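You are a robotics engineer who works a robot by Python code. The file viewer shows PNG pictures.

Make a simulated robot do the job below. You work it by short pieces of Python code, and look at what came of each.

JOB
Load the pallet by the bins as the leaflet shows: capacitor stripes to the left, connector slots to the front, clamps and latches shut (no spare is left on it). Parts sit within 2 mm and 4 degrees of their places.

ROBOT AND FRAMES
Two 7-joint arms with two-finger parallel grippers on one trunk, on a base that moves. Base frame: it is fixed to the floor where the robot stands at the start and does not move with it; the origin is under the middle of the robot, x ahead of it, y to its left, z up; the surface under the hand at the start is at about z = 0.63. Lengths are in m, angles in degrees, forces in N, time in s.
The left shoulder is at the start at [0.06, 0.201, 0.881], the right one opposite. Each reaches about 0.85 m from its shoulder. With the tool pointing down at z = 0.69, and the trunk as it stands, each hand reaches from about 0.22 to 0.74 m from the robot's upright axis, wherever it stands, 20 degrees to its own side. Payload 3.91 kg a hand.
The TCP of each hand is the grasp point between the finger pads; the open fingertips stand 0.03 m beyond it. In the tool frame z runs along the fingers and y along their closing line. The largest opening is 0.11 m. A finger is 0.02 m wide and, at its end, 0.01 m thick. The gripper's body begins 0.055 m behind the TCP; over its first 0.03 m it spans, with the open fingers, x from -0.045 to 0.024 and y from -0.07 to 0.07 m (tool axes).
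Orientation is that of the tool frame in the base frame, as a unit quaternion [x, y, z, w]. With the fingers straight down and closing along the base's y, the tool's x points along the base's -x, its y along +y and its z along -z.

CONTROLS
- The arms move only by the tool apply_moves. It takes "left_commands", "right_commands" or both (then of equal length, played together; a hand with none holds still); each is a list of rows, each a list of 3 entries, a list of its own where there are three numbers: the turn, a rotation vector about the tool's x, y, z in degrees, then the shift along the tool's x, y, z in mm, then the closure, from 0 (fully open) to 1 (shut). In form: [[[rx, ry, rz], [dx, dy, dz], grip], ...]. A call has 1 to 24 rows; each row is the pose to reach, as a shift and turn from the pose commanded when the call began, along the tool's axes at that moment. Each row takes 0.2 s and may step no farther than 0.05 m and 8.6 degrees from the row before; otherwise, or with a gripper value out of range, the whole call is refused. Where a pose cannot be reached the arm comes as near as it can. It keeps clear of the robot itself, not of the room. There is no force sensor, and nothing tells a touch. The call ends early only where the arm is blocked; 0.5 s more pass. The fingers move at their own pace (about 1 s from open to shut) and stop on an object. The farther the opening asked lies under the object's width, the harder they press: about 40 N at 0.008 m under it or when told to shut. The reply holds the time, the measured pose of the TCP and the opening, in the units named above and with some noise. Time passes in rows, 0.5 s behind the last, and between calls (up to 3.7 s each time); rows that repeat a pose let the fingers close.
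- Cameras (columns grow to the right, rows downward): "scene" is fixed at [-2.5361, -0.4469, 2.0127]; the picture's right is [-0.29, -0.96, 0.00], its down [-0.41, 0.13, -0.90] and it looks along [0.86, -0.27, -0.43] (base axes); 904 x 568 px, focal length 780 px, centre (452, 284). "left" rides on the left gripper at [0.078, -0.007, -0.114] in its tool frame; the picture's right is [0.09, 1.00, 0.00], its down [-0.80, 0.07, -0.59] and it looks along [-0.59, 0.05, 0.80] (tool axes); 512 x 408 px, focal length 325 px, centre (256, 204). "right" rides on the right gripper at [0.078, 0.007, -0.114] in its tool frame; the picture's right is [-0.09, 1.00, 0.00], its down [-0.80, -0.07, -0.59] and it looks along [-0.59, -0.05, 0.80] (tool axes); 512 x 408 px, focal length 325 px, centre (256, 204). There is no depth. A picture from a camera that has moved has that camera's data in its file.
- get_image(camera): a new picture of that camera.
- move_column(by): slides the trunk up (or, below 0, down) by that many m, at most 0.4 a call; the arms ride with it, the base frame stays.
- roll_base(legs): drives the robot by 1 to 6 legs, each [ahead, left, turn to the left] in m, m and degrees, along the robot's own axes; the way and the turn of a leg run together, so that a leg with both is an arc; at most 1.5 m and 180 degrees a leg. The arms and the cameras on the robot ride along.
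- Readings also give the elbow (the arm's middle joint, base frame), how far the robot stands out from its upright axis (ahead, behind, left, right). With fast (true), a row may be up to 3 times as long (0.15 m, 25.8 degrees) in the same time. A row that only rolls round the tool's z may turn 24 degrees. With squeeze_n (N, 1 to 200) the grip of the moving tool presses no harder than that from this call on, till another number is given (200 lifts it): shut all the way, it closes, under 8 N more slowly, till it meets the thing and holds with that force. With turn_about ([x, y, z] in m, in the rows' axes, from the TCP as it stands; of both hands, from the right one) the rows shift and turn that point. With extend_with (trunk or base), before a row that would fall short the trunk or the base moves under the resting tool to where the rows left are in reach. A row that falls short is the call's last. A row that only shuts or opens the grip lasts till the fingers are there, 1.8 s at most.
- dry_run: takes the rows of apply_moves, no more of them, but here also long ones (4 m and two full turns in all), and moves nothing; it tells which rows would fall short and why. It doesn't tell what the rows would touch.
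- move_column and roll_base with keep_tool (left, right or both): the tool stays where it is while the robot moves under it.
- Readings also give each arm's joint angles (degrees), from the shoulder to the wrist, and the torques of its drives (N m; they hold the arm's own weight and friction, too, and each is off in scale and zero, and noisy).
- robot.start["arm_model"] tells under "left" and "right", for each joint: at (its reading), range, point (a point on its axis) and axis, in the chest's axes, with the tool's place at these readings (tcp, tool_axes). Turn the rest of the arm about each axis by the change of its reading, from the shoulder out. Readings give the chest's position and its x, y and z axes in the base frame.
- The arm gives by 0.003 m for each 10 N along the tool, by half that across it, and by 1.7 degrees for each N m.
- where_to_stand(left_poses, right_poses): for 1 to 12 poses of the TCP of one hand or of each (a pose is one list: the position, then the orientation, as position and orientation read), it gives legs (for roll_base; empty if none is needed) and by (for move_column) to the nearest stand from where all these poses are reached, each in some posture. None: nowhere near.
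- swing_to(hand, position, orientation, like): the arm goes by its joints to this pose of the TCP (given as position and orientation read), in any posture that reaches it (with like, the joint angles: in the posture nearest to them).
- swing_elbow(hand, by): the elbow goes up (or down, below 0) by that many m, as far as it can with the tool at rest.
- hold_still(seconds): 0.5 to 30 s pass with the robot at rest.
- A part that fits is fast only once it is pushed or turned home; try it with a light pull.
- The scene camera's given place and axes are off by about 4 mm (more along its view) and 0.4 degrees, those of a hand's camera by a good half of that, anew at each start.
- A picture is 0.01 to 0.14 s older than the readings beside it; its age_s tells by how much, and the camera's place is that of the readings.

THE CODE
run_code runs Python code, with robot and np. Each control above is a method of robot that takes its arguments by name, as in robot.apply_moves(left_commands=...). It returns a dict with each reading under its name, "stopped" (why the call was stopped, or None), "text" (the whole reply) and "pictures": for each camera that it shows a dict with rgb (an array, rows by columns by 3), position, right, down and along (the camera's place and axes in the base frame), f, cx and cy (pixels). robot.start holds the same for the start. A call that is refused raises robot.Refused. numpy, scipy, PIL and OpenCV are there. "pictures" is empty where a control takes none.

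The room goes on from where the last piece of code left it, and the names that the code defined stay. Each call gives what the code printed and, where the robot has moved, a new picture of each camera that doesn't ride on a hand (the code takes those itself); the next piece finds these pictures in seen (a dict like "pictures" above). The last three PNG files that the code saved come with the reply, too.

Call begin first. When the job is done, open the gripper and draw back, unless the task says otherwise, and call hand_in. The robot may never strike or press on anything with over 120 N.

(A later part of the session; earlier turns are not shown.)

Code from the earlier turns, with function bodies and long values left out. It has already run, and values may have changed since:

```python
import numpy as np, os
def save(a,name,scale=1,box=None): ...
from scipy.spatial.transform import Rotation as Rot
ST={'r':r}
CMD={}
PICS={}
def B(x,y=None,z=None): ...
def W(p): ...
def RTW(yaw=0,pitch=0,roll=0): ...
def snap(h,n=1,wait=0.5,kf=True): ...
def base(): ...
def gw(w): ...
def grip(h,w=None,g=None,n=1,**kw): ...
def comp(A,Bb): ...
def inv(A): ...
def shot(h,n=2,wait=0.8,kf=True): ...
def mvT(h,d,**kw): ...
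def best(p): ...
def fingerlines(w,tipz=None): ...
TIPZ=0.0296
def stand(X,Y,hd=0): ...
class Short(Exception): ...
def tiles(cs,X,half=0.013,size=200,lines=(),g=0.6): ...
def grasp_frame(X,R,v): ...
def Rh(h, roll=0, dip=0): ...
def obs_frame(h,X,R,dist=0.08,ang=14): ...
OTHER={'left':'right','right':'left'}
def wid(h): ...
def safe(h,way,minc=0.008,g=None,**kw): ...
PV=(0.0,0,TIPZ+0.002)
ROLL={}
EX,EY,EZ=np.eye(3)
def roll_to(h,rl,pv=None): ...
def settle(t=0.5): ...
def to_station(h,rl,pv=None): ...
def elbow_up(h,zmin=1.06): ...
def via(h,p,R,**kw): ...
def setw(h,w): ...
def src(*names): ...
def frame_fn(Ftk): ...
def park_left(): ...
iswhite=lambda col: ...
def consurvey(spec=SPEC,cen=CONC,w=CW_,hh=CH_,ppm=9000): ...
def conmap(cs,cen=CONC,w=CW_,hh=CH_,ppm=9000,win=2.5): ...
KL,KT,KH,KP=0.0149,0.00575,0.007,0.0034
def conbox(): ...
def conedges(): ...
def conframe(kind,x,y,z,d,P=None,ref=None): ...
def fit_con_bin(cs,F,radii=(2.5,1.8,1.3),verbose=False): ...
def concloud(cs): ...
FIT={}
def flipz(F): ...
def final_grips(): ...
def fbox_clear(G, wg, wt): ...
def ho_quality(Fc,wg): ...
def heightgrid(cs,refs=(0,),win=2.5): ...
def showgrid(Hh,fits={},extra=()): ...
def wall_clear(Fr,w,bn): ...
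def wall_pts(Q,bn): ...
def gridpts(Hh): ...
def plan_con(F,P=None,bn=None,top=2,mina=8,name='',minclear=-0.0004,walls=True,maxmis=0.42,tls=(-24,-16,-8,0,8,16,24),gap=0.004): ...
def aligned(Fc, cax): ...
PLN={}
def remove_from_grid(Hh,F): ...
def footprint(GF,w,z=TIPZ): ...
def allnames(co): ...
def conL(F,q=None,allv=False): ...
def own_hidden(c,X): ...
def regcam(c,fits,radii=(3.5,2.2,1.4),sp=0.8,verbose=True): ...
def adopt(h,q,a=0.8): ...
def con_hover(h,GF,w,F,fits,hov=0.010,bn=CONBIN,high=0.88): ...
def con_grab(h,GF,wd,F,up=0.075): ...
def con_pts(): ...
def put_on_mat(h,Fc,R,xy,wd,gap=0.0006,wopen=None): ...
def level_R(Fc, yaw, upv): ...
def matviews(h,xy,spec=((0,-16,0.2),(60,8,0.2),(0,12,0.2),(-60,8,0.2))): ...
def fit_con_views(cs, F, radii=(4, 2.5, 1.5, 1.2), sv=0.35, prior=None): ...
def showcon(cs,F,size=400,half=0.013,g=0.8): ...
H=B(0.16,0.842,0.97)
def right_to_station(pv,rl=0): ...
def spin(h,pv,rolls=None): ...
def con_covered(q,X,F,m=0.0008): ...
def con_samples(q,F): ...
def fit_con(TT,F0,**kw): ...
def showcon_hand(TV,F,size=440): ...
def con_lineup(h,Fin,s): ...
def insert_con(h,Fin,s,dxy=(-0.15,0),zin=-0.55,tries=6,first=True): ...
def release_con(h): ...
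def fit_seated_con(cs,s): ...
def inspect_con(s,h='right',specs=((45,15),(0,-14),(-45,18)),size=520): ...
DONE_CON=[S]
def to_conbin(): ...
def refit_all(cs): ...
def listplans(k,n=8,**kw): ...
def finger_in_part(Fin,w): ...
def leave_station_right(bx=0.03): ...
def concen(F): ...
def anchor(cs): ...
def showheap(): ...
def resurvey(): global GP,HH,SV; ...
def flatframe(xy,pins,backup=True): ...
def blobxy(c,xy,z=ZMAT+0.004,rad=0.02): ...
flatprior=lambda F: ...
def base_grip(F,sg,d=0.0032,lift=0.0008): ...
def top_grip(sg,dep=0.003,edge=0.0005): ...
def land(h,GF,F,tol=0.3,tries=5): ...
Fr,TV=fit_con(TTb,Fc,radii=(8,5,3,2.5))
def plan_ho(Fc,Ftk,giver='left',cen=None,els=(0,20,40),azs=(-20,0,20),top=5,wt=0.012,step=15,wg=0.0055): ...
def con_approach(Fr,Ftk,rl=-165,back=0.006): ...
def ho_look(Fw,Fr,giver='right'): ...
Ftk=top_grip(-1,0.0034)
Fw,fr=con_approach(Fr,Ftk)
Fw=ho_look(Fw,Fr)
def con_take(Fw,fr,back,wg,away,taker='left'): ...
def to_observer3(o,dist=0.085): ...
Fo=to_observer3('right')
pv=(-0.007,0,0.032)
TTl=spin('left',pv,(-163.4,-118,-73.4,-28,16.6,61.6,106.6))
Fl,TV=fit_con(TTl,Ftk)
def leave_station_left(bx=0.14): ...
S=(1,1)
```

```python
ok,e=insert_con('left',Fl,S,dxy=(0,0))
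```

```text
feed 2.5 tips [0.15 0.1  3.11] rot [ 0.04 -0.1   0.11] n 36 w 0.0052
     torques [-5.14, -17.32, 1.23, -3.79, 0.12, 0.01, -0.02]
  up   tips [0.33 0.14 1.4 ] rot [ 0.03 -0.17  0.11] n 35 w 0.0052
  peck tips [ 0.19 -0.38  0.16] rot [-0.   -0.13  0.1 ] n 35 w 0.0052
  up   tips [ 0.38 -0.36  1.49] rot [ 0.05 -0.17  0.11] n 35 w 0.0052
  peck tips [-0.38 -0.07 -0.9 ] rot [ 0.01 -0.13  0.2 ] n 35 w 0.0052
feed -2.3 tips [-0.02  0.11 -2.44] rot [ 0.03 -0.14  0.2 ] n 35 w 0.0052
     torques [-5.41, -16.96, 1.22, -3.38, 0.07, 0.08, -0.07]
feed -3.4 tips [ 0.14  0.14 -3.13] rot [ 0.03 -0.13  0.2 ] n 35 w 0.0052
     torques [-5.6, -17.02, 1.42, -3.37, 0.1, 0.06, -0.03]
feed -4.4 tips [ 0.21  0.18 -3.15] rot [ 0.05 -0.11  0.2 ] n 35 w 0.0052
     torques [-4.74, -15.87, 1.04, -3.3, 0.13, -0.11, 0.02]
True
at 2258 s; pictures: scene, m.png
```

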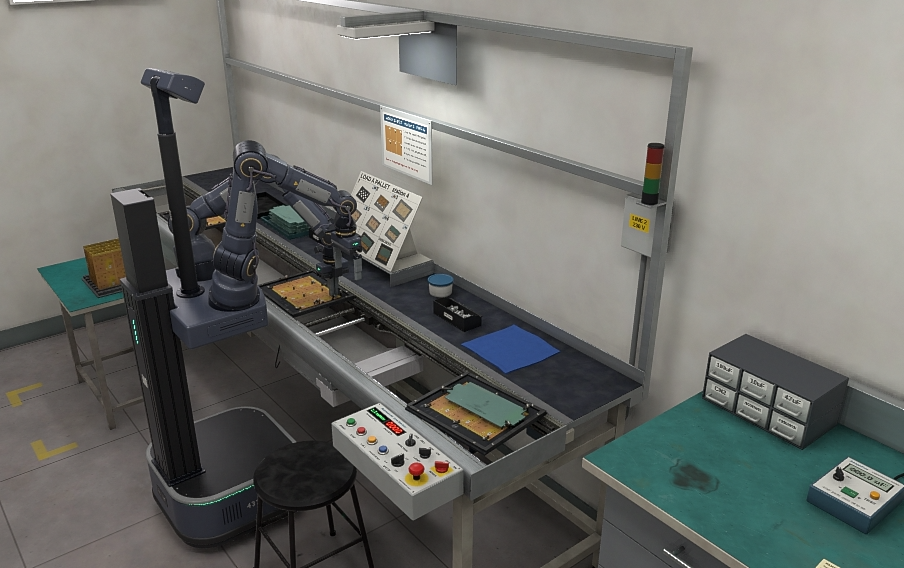

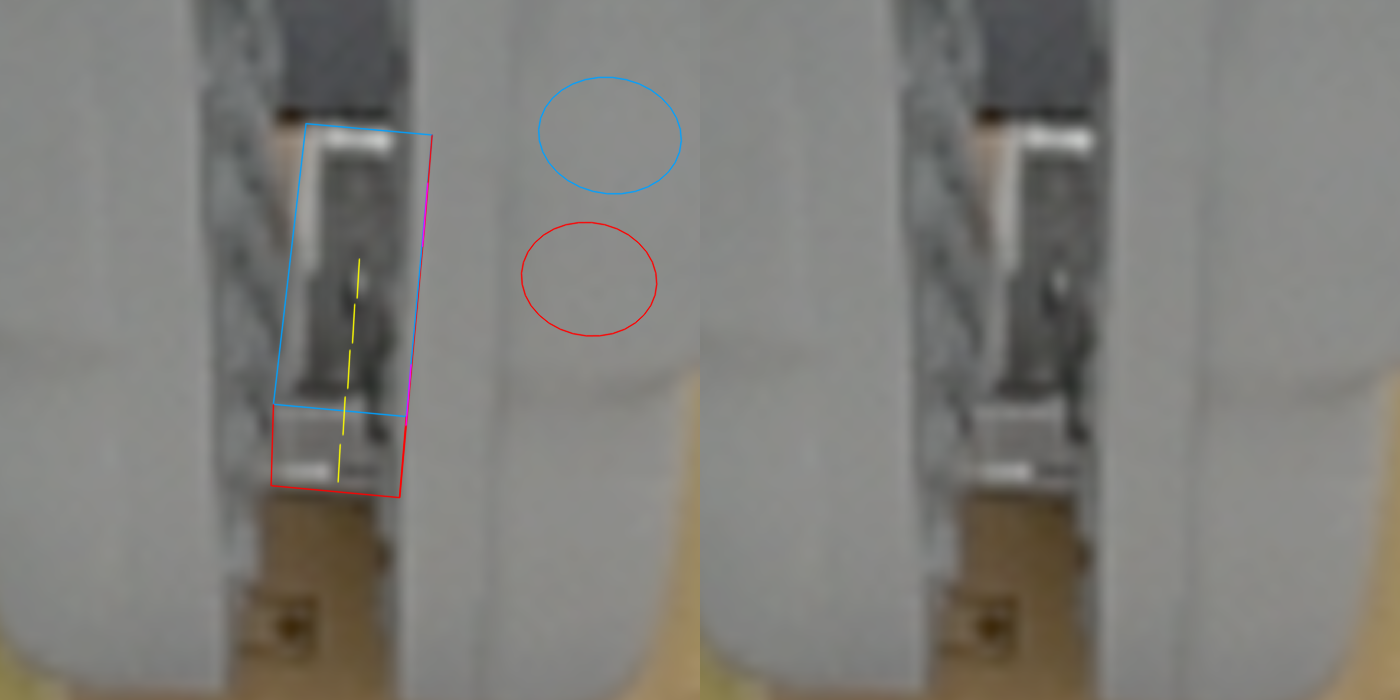

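```python
release_con('left'); cs=inspect_con(S,'left'); DONE_CON.append(S)
park_left(); to_conbin(); resurvey()
for k,F in FIT.items(): PLN[k]=plan_con(F,name=k,minclear=-0.0012,top=1,gap=0.003)
```

```text
left width 0.0173 None
left width 0.1101 None
con (1, 1) offset [0.33 0.02 0.46] rot [-2.2 -0.8 -0. ] n 122 res 0.13
base [0.1999 0.4476 0.    ] None
tracks 249 res 0.26514107043517754 -> 0.21819243349420958 [[-0.1, -0.0, 0.4], [0.1, -0.1, -0.3], [0.1, 0.0, -0.0], [-0.1, 0.1, 0.1], [-0.1, 0.0, 0.0], [0.1, -0.1, -0.1]]
common shift [ 0.15 -0.32 -0.02]
  e2 moved 0.9 (108, 0.06, 0.13)
floor off by 0.01
 any  c2 score 2.7 close x yaw -31 tilt 0 bx 8 depth 2.0 area 8 clear -0.1 wall 1.8 mis 10
 any  c3 score 2.4 close x yaw 74 tilt 16 bx -8 depth 3.0 area 9 clear -0.4 wall 7.3 mis 13
 any  c5 score 1.9 close x yaw -30 tilt 0 bx -5 depth 2.5 area 12 clear -0.6 wall 7.8 mis 20
 any  e1 score 8.2 close y yaw 6 tilt -8 bx 1 depth 3.5 area 20 clear -0.2 wall 17.1 mis 1
at 2304 s; pictures: scene, m2.png, m.png
```

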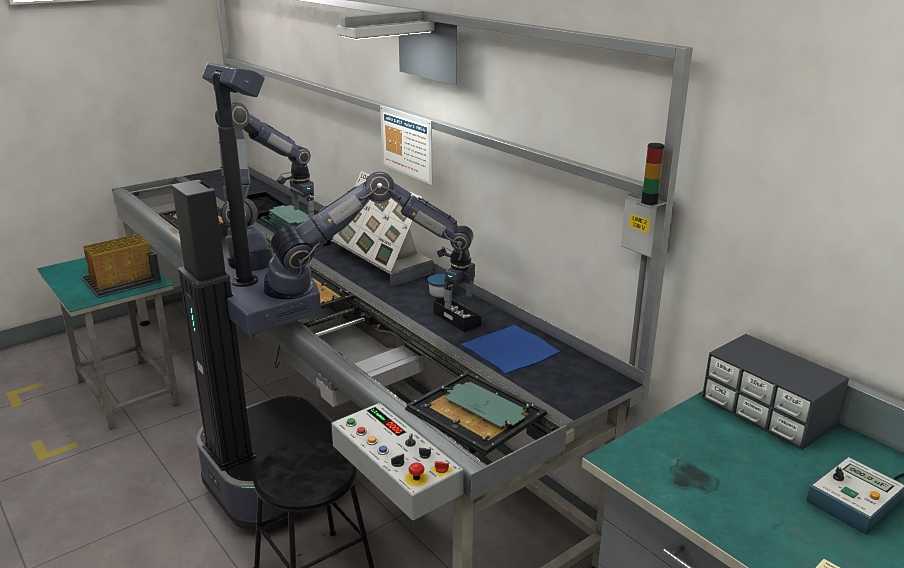

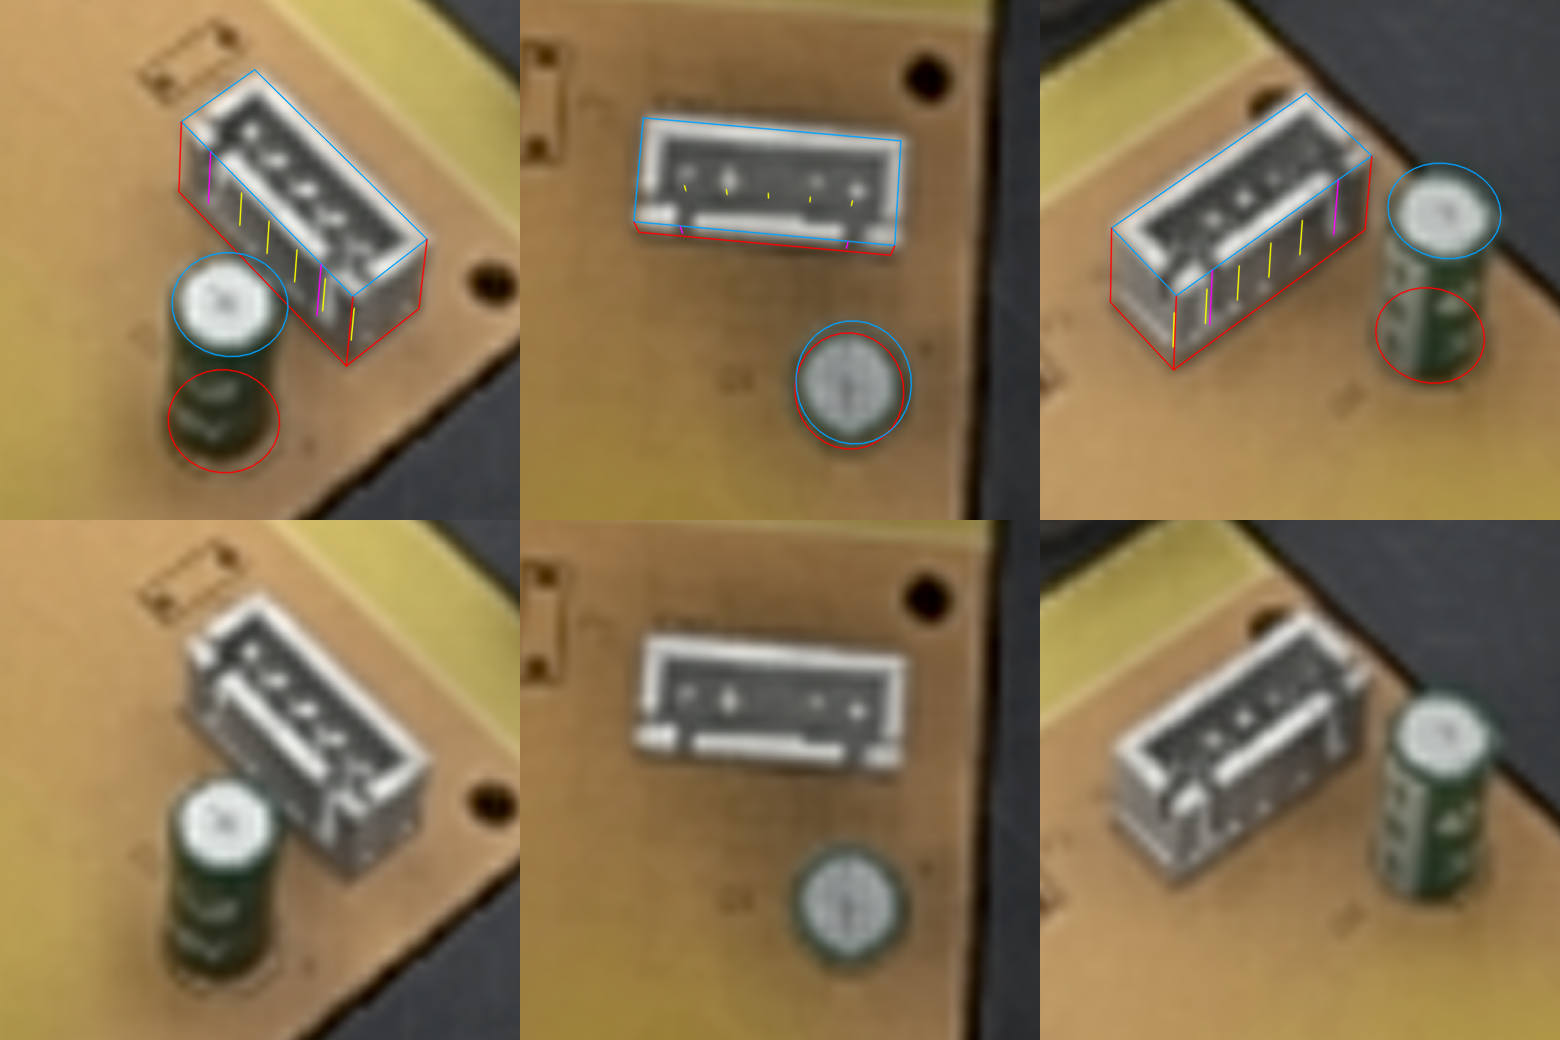

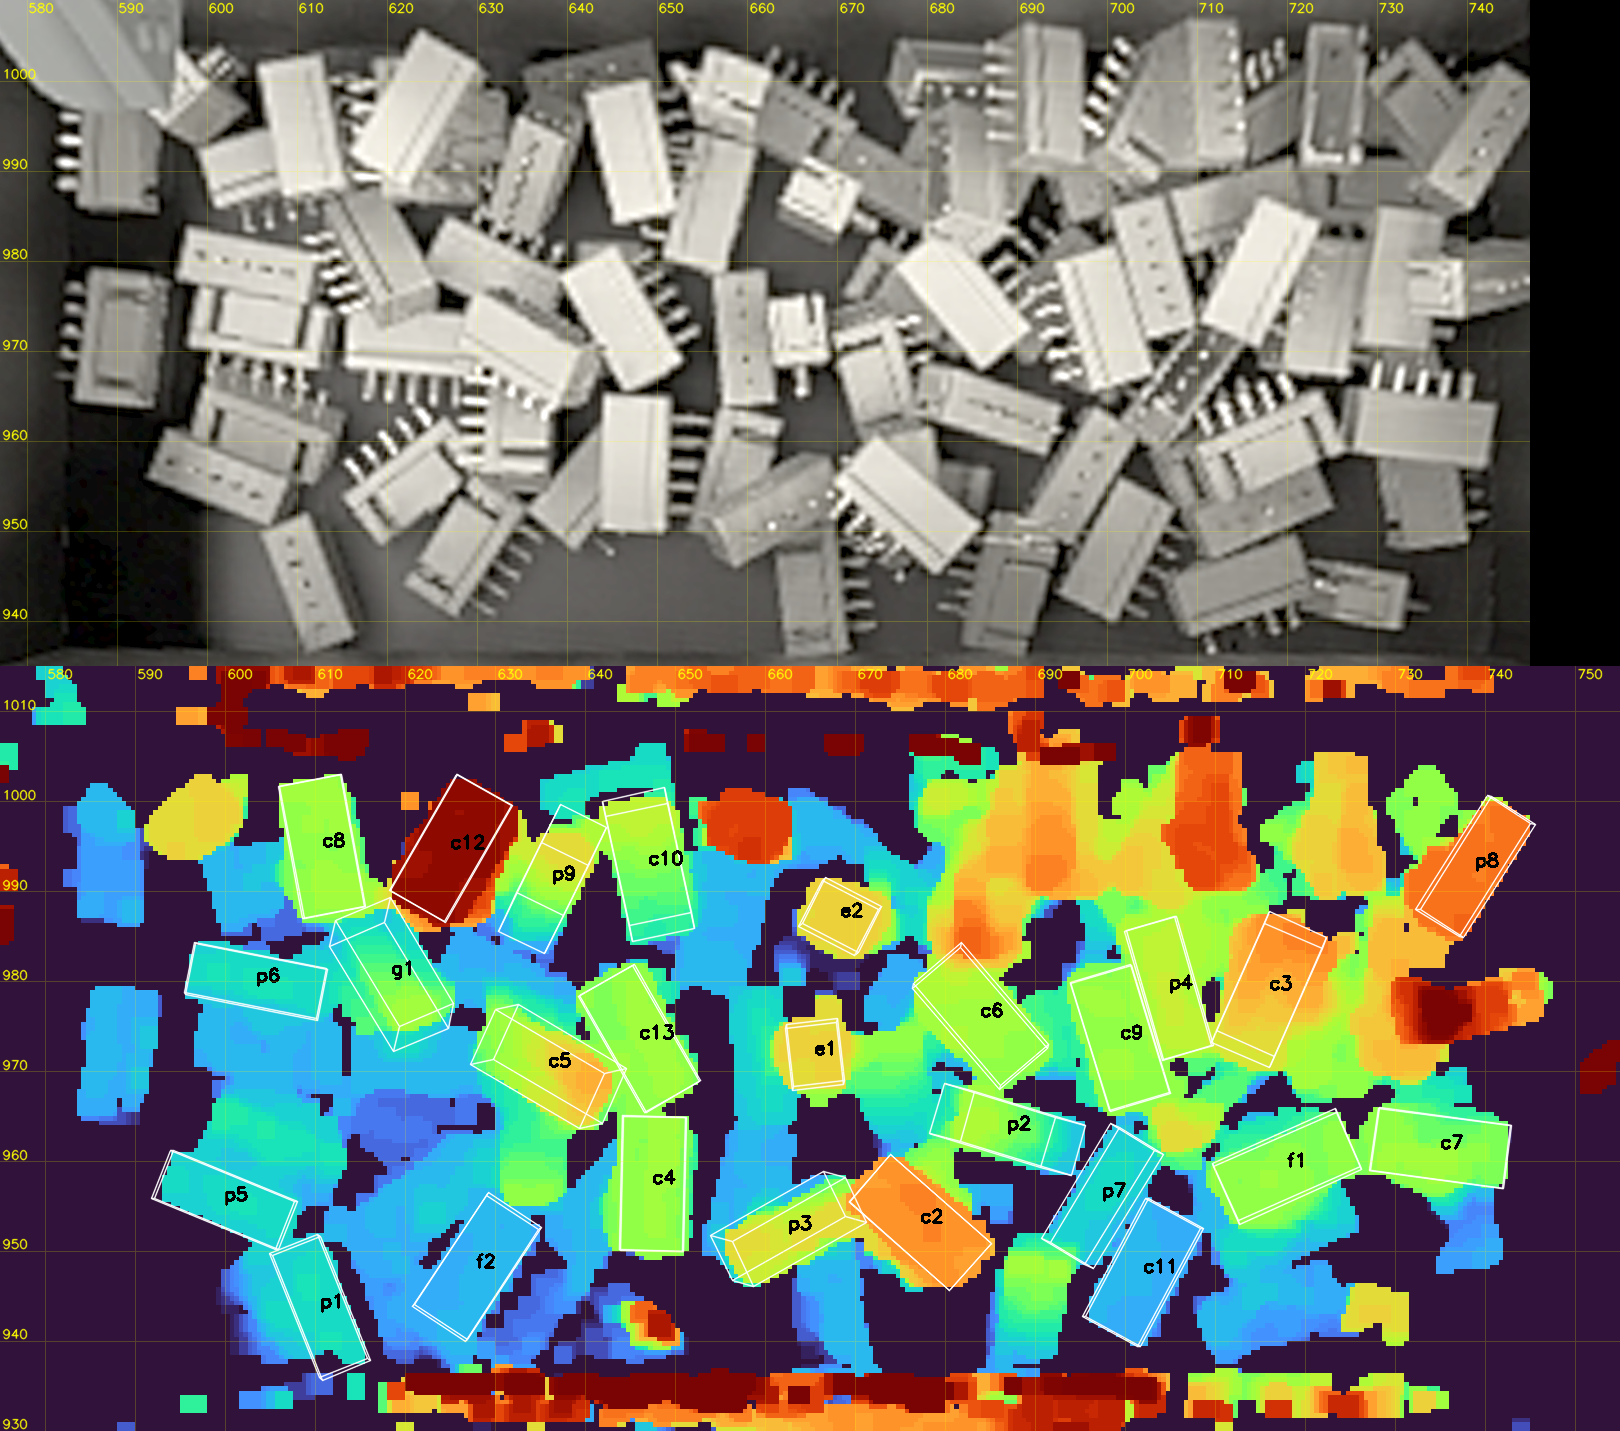

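```python
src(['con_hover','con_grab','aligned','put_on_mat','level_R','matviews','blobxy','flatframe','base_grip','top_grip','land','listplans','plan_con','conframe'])
print({k:(np.round(W(v[0]),4) if isinstance(v,tuple) else type(v)) for k,v in FIT.items()})
```

```text
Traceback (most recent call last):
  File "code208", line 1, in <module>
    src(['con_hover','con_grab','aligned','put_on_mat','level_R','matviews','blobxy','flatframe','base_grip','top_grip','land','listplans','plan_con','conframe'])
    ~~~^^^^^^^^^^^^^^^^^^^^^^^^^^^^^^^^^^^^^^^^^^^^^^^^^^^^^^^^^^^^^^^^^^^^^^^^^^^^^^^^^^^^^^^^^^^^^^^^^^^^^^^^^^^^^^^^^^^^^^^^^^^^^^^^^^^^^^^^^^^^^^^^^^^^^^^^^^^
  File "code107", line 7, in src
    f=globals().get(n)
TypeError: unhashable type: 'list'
at 2304 s; pictures: none, as the robot has not moved
```

```python
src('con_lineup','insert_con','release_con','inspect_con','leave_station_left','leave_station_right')
listplans('e1',minclear=-0.001,gap=0.003)
listplans('e2',minclear=-0.001,gap=0.003)
for k in ('e1','e2'):
    F=FIT[k]; print(k,W(F[0]).round(4),[W(F[1].apply(a)).round(2) for a in np.eye(3)])
```

```text
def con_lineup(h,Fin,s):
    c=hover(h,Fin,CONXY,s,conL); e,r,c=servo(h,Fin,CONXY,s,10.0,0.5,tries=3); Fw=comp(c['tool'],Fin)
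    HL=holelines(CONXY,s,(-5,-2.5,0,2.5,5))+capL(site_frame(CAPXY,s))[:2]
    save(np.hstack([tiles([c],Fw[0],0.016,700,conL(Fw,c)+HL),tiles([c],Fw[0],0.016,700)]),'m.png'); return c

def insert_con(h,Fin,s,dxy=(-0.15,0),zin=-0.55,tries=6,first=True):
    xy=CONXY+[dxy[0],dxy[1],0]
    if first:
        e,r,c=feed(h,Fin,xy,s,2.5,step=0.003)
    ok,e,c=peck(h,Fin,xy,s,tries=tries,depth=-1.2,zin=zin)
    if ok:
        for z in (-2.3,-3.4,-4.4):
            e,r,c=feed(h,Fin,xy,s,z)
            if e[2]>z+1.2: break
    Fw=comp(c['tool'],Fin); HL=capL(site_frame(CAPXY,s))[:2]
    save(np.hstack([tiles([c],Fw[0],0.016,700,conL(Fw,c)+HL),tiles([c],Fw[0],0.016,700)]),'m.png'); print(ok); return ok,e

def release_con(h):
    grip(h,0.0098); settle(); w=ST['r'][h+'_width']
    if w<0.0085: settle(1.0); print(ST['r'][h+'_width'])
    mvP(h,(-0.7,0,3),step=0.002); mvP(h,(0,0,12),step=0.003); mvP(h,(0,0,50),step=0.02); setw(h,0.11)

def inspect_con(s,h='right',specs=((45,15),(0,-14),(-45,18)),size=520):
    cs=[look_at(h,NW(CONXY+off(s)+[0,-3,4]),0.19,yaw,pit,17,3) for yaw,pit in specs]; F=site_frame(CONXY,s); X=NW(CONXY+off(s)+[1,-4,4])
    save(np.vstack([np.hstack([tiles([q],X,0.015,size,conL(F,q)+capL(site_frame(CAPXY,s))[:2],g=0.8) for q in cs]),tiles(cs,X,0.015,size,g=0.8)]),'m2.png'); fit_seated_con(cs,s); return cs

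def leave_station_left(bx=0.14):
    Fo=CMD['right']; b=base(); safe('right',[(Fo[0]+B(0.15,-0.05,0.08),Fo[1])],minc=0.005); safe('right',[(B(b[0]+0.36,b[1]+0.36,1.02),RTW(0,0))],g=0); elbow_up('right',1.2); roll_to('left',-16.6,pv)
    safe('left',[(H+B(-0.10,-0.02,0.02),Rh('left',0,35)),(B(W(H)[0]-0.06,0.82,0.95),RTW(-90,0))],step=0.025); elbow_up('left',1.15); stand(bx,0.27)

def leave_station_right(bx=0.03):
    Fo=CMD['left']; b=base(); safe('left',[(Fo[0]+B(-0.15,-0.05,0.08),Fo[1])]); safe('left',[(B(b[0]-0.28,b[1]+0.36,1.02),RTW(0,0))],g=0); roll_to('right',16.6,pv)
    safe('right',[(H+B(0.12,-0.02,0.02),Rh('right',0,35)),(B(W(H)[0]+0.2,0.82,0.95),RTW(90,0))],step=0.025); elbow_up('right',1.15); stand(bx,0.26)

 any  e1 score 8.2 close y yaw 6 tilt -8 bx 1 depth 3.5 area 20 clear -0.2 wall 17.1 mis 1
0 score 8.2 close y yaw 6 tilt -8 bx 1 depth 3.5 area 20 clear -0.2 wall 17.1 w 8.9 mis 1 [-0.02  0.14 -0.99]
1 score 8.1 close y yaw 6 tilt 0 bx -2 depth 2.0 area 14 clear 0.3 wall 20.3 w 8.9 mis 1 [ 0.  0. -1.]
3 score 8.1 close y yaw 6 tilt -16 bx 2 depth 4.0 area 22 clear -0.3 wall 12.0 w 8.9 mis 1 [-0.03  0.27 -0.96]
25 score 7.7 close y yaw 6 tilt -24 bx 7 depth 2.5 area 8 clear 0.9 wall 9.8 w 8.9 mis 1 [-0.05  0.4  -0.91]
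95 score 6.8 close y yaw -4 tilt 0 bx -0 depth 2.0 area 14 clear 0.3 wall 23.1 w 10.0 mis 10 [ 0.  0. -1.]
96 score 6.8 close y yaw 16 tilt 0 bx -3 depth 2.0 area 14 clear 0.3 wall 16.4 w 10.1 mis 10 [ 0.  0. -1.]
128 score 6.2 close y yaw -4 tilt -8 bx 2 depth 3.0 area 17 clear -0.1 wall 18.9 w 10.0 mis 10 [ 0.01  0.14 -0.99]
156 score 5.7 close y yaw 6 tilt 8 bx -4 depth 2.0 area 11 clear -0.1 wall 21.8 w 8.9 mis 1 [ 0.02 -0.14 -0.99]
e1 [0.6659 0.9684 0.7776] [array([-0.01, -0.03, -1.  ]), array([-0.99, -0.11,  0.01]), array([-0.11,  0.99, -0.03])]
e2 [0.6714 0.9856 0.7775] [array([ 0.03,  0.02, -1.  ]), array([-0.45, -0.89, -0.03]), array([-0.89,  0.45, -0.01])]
at 2304 s; pictures: none, as the robot has not moved
```

```python
r=PLN['e1'][0][0]; GF,w=r[9],r[10]
con_hover('right',GF,w,FIT['e1'],list(FIT.values()))
```

```text
reach True 67 [ 17.  51. -25.  76.  12.  39. -47.] wall 17.1
right width 0.0085 None
regcam n 600 res 0.15 shift [-0.09 -0.46  0.09]
regcam n 443 res 0.15 shift [ 0.08  0.66 -0.06]
at 2315 s; pictures: scene, m.png
```

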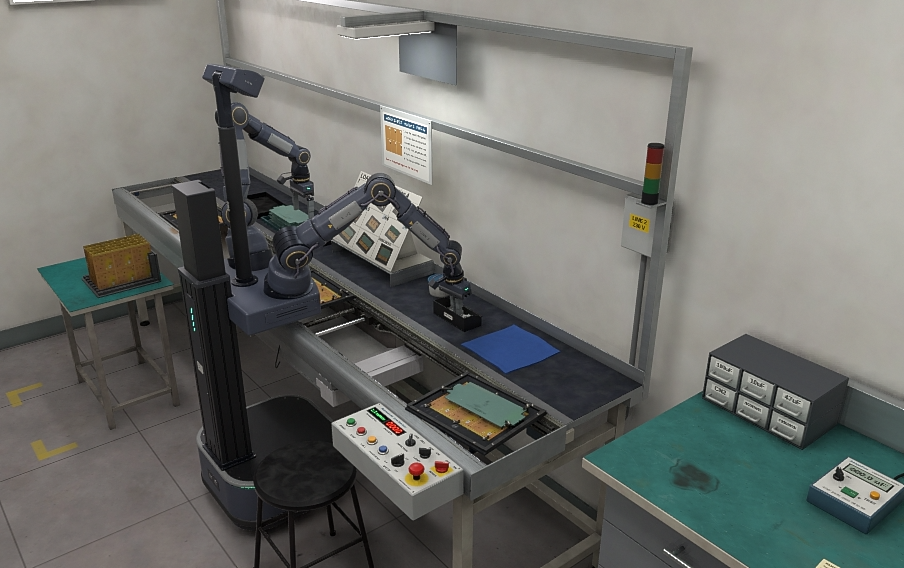

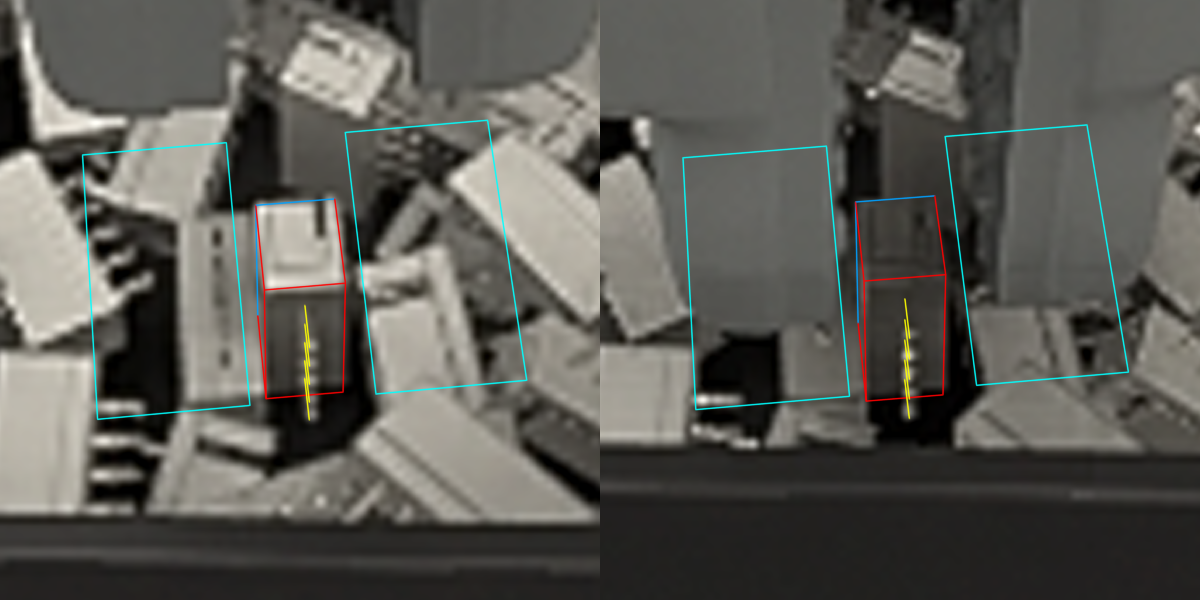

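```python
GF=(GF[0]+np.array([0,0,0.0004]),GF[1])
Fc=con_grab('right',GF,KT,FIT['e1'])
Fc=aligned(Fc,'y'); print((Fc[0]*1e3).round(1),Fc[1].as_matrix().round(2))
```

```text
at depth err [ 0.4 -0.1  0.1 -0.1 -0.  -0.1] [-8.07, -19.36, -1.2, -6.75, 0.03, -0.25, -0.1]
right width 0.0054 None
lifted width 0.0055
[ 4.5  0.  33.6] [[ 0.17  0.   -0.99]
 [-0.    1.   -0.  ]
 [ 0.99  0.    0.17]]
at 2325 s; pictures: scene, m.png
```

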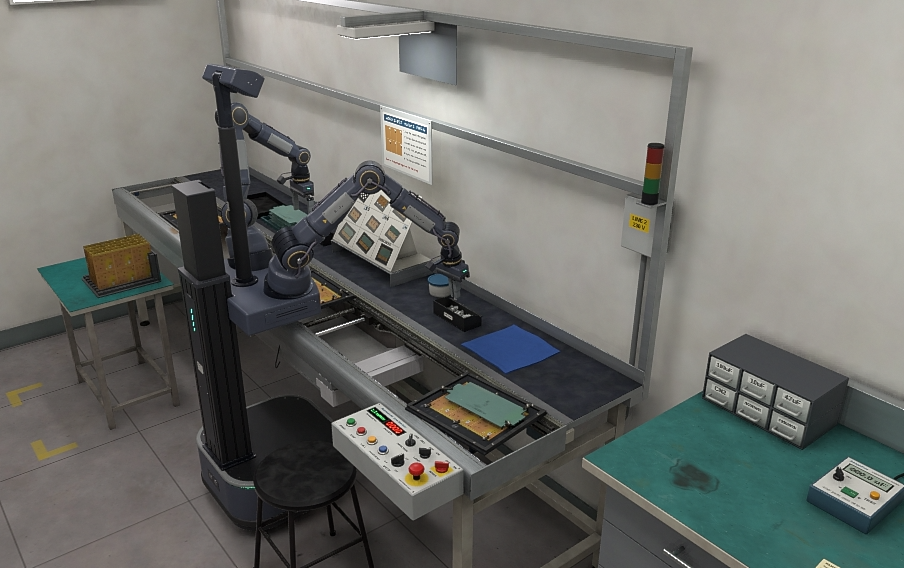

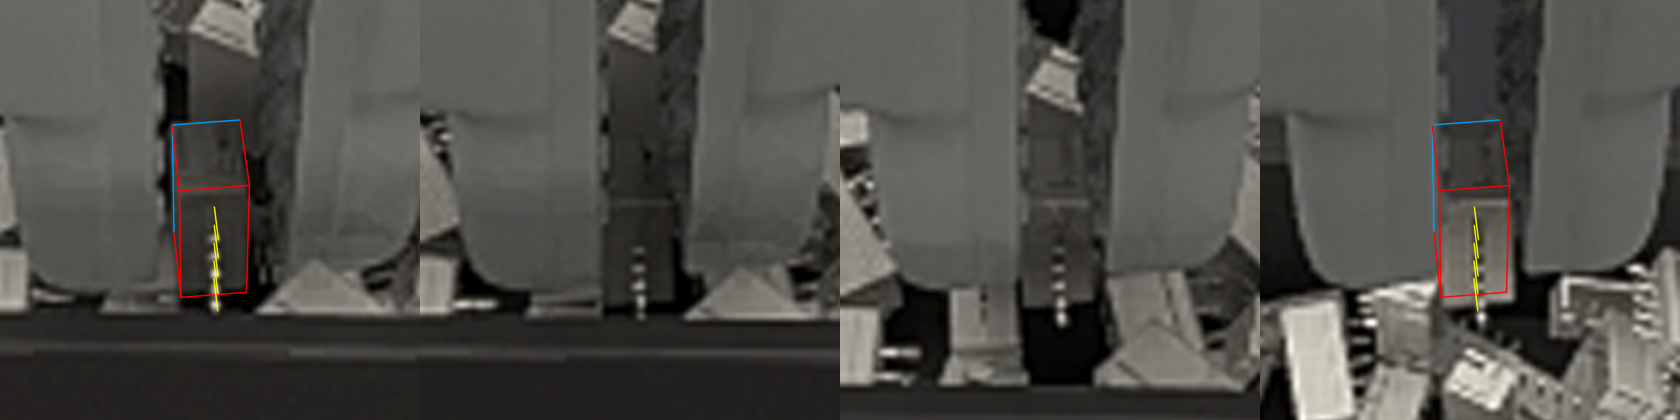

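```python
del FIT['e1']
pv=(0.001,0,0.033)
right_to_station(pv)
TTb=spin('right',pv)
Fr,TV=fit_con(TTb,Fc)
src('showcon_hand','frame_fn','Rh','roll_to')
showcon_hand(TV,Fr)
```

```text
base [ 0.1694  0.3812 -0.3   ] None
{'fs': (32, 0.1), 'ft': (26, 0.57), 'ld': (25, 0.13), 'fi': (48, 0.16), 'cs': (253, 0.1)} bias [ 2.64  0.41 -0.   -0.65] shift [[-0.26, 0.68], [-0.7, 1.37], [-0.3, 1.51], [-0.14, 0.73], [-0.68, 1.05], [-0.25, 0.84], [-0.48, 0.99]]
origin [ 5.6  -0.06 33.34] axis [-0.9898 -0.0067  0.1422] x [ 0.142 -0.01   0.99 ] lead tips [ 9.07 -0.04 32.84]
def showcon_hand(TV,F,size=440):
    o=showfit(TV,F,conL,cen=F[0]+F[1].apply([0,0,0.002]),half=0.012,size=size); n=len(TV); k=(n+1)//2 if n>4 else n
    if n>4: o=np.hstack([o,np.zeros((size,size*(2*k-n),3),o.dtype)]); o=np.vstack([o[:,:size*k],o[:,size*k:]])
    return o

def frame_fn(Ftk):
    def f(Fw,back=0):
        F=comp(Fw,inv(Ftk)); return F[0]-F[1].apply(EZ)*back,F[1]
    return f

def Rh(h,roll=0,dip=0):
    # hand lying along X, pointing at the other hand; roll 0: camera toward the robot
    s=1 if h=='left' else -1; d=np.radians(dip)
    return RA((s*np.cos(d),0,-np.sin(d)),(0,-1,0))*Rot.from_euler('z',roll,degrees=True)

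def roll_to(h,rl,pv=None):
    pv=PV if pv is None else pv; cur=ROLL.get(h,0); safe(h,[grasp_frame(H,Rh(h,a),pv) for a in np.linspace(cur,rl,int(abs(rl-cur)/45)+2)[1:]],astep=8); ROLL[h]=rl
at 2358 s; pictures: scene
```

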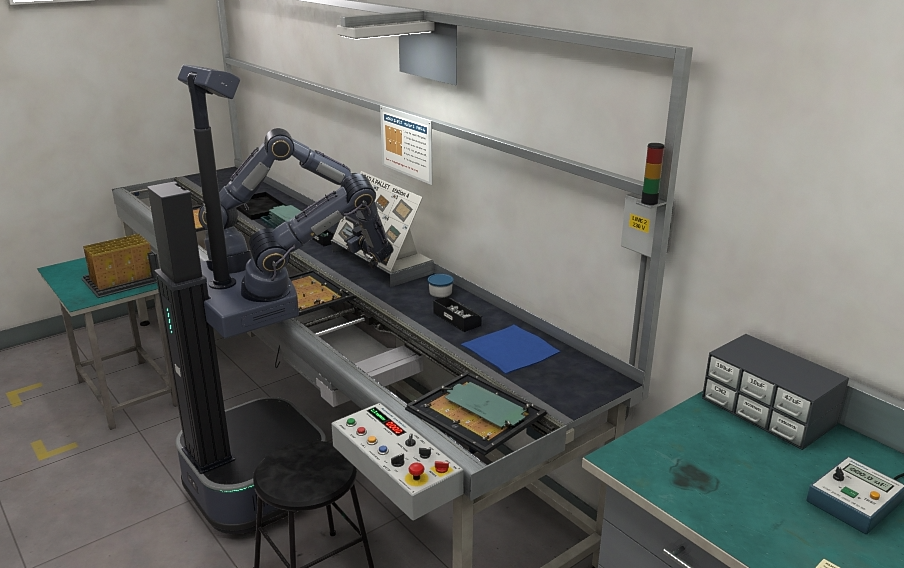

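```python
save(showcon_hand(TV,Fr),'m.png')
def end_grip(sg,dep=0.004,xo=0.0):
    # taker holds the right (+x) end by the faces; tool z along -x of the part; tool x = sg * part z
    R=Rot.from_matrix(np.array([[0,0,sg],[0,sg,0],[-1,0,0]]).astype(float))
    return np.array([xo-sg*KH/2,0,TIPZ-dep+KL/2]),R
for sg in (1,-1):
    Ft=end_grip(sg); print(np.linalg.det(Ft[1].as_matrix()), Ft[1].as_matrix().round(1).tolist(), Ft[0]+Ft[1].apply([KL/2,0,KH/2]))
    res=plan_ho(Fr,Ft,giver='right',els=(0,),azs=(0,),top=4)
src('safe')
```

```text
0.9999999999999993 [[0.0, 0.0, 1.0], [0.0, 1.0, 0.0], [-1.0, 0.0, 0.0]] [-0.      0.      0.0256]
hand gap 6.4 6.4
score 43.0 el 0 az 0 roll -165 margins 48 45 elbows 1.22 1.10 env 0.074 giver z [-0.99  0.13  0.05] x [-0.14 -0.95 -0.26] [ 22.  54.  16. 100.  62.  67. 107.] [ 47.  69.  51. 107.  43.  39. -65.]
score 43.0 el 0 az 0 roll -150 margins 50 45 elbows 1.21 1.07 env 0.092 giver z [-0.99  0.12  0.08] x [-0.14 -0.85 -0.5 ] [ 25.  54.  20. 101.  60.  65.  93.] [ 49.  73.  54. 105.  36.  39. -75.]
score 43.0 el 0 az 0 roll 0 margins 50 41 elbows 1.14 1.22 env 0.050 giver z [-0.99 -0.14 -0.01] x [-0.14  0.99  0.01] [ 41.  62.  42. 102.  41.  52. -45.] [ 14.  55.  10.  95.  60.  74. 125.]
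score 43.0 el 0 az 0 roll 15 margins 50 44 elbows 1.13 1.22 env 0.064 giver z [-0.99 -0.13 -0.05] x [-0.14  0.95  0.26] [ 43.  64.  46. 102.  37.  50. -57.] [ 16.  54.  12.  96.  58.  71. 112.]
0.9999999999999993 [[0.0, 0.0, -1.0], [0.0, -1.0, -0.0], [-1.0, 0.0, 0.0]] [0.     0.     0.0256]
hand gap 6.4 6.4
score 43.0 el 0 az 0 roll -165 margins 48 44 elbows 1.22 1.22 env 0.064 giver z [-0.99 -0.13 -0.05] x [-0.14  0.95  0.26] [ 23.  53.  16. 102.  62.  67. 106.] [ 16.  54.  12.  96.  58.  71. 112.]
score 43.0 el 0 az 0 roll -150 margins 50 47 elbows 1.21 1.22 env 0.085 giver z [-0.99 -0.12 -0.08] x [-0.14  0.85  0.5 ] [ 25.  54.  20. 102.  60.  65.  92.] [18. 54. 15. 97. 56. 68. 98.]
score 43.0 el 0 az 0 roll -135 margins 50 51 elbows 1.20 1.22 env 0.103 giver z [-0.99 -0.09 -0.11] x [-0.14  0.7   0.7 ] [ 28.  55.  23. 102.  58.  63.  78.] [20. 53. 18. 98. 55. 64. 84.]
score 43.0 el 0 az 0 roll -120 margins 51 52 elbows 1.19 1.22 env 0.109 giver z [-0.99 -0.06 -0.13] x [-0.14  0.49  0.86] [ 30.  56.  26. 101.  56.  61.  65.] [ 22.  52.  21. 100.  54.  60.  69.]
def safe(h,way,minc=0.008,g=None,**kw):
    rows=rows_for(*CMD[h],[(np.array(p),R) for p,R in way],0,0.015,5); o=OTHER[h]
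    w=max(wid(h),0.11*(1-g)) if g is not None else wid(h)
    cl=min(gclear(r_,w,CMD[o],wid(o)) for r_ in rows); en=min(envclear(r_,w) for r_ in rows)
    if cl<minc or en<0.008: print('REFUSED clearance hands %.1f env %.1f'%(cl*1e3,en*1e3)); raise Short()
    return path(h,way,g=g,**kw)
at 2358 s; pictures: m.png
```

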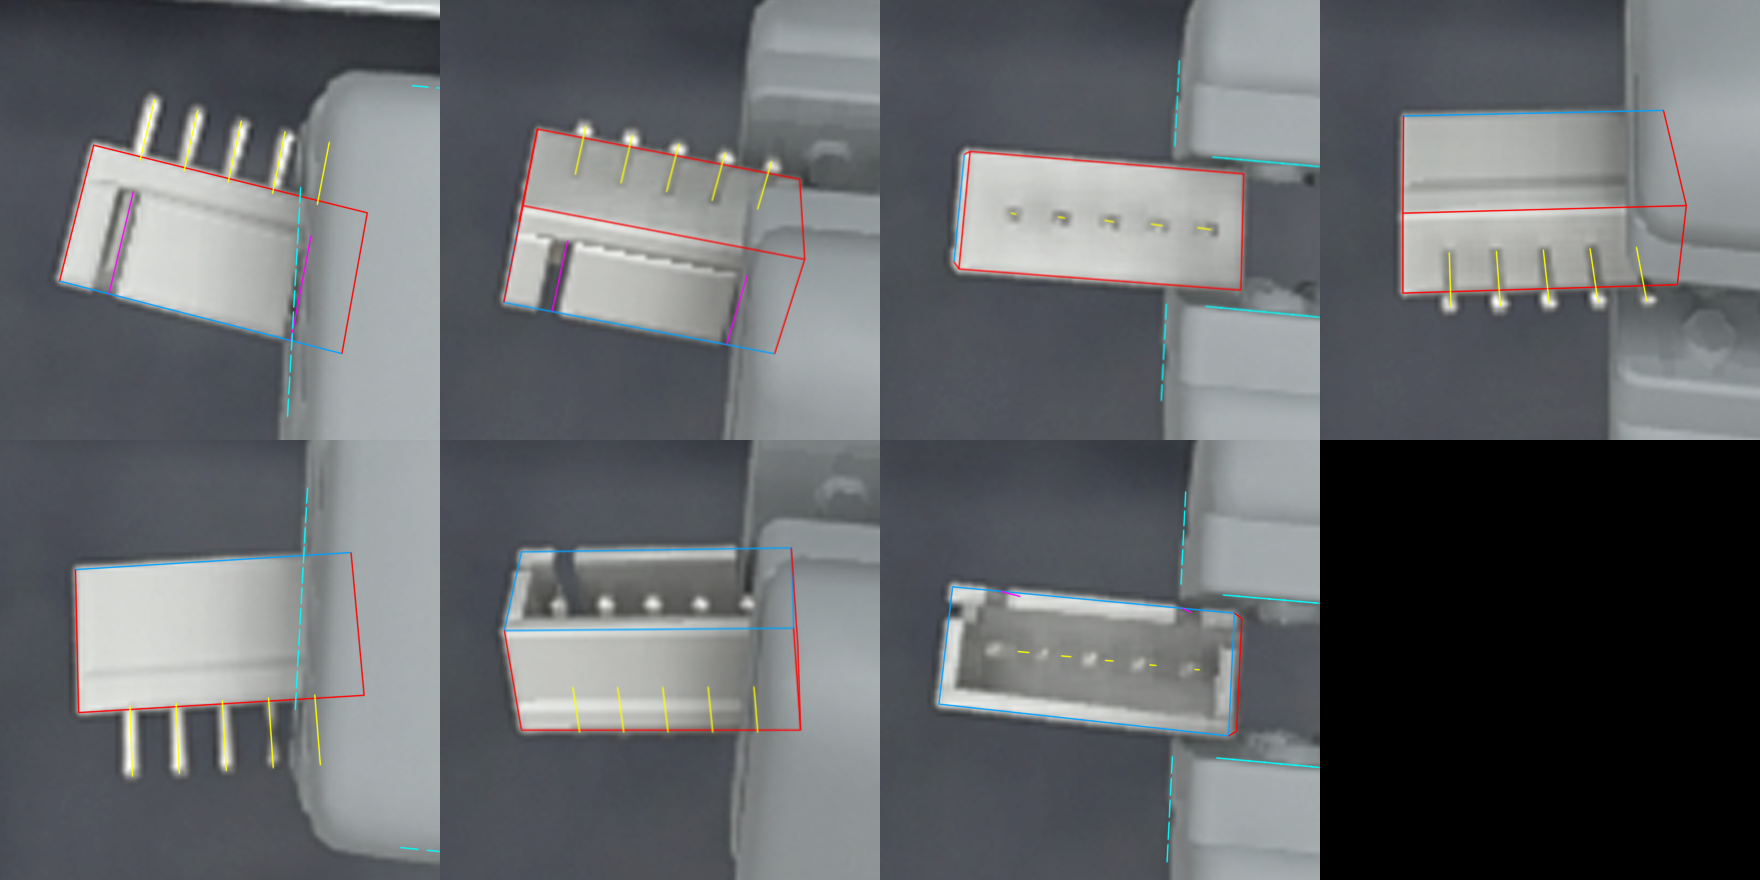

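```python
def nearest_roll(h,R):
    rs=np.arange(-110,166,2) if h=='right' else np.arange(-166,110,2); b=min(((Rh(h,r,d).inv()*R).magnitude(),r,d) for r in rs for d in (0,20,45,70,90)); return b
def ho_go(Fc,Ftk,giver,rl,pvg,el=0,back=0.006):
    taker=OTHER[giver]; s=1 if taker=='left' else -1; fr=frame_fn(Ftk); Ft=grasp_frame(H,Rh(taker,rl,el),Ftk[0]); Fg=comp(Ft,comp(Ftk,inv(Fc))); m,r0,d0=nearest_roll(giver,Fg[1]); print('giver roll',r0,'dip',d0,'rest',round(np.degrees(m)))
    safe(taker,[(CMD[taker][0]+B(-0.17*s,-0.03,0.03),CMD[taker][1])],minc=0.005); setw(taker,0.010)
    roll_to(giver,r0,pvg); elbow_up(giver)
    safe(giver,[grasp_frame(H,Rh(giver,r0,d0/2),pvg),Fg],step=0.02,astep=6); elbow_up(giver); print(ST['r'][giver+'_joint angles'])
    Fw=comp(best(snap(giver)),Fc)
    safe(taker,[grasp_frame(H+B(-0.15*s,0,0),Rh(taker,0,30),PV),grasp_frame(H+B(-0.13*s,0,0),Rh(taker,rl/2,10+el/2),PV),grasp_frame(H+B(-0.09*s,0,0.0015*el),Rh(taker,rl,el),PV),fr(Fw,back=0.05)],step=0.025); elbow_up(taker); snap(taker)
    safe(taker,[fr(Fw,back=0.025)],step=0.012); snap(taker)
    safe(taker,[fr(Fw,back=back)],minc=0.003,step=0.006); ROLL[taker]=rl
    return Fw,fr
Ftk=end_grip(-1,0.004)
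Fw,fr=ho_go(Fr,Ftk,'right',-135,pv,back=0.007)
Fw=ho_look(Fw,Fr)
```

```text
giver roll 134 dip 0 rest 8
left width 0.0099 None
[-3.4, 52.1, -13.7, 98.7, 73.5, 81.4, 74.3]
at 2382 s; pictures: scene, m.png
```

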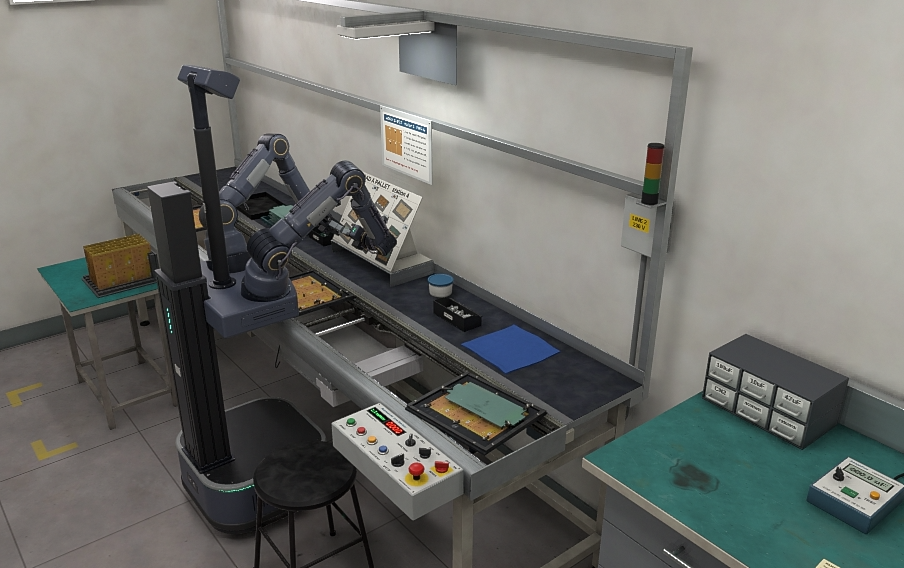

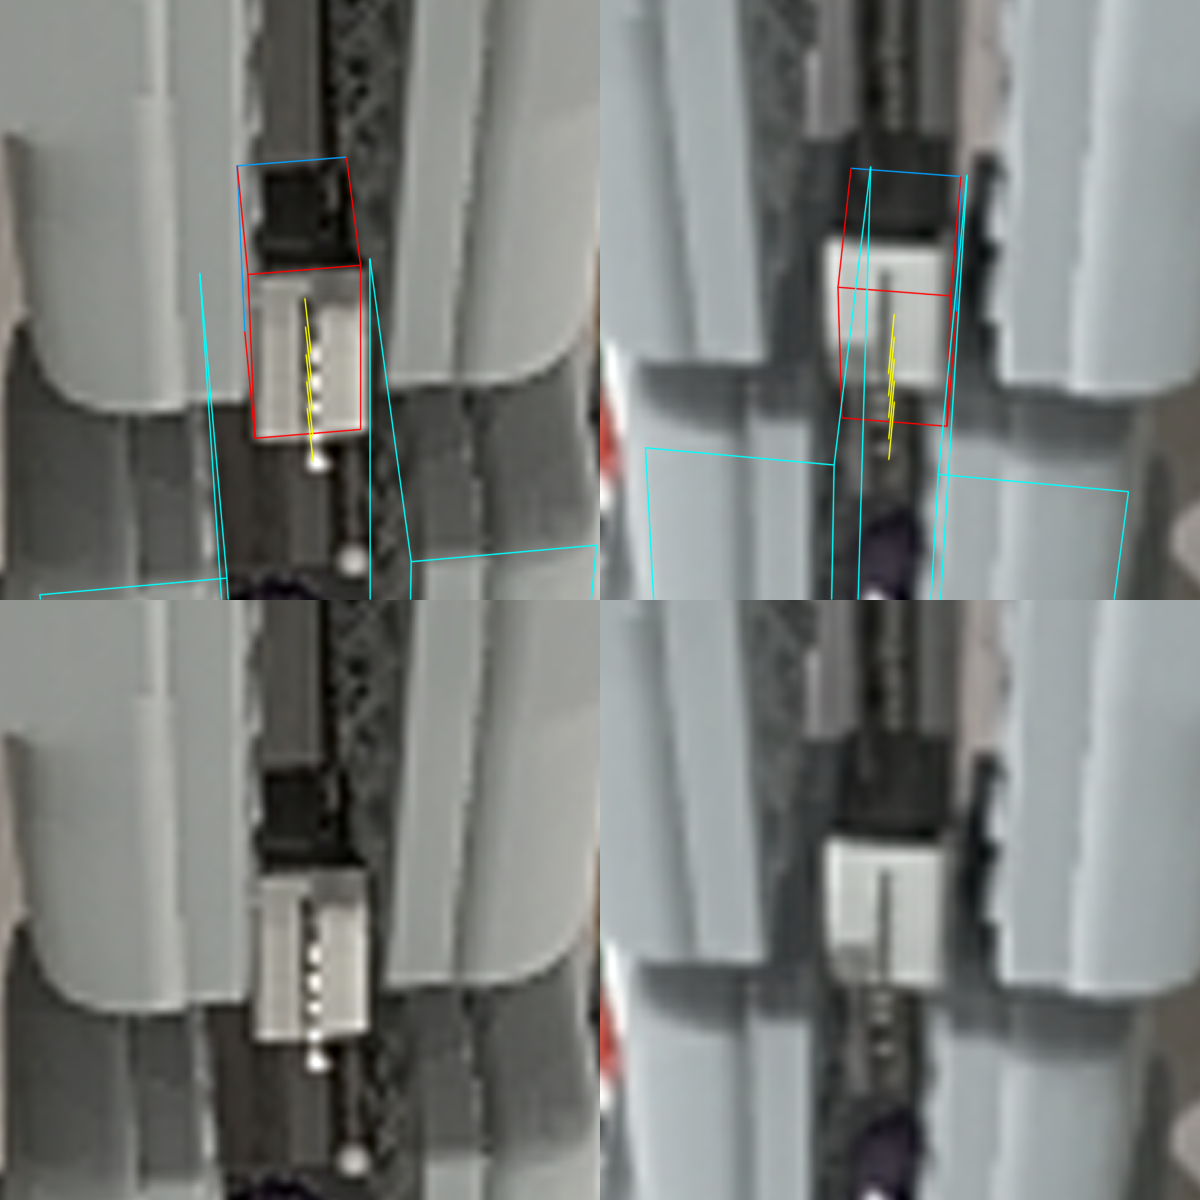

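```python
dW=CMD['left'][1].apply(np.array([-1.2,0.55,-2.3])*1e-3)
def ho_look2(Fw0,dW,giver):
    taker=OTHER[giver]; cg=shot(giver,2,0.6,kf=False); ct=shot(taker,2,0.0,kf=False); PICS['g']=cg; PICS['t']=ct; o=[]
    for c,cc,F,d in ((cg,ct,Fw0,-dW),(ct,cg,(Fw0[0]+dW,Fw0[1]),dW)):
        fl=[(cc['tool'][0]+d+cc['tool'][1].apply(l),(0,255,255)) for l in fingerlines(cc['w'])]
        o.append(np.vstack([tiles([c],concen(F),0.016,600,conL(F,c)+fl,g=0.8),tiles([c],concen(F),0.016,600,g=0.8)]))
    save(np.hstack(o),'m.png')
Fw2=(Fw[0]+dW,Fw[1])
safe('left',[fr(Fw2,back=0.0045)],minc=0.0005,step=0.002)
ho_look2(Fw,dW,'right')
```

```text
at 2383 s; pictures: scene, m.png
```

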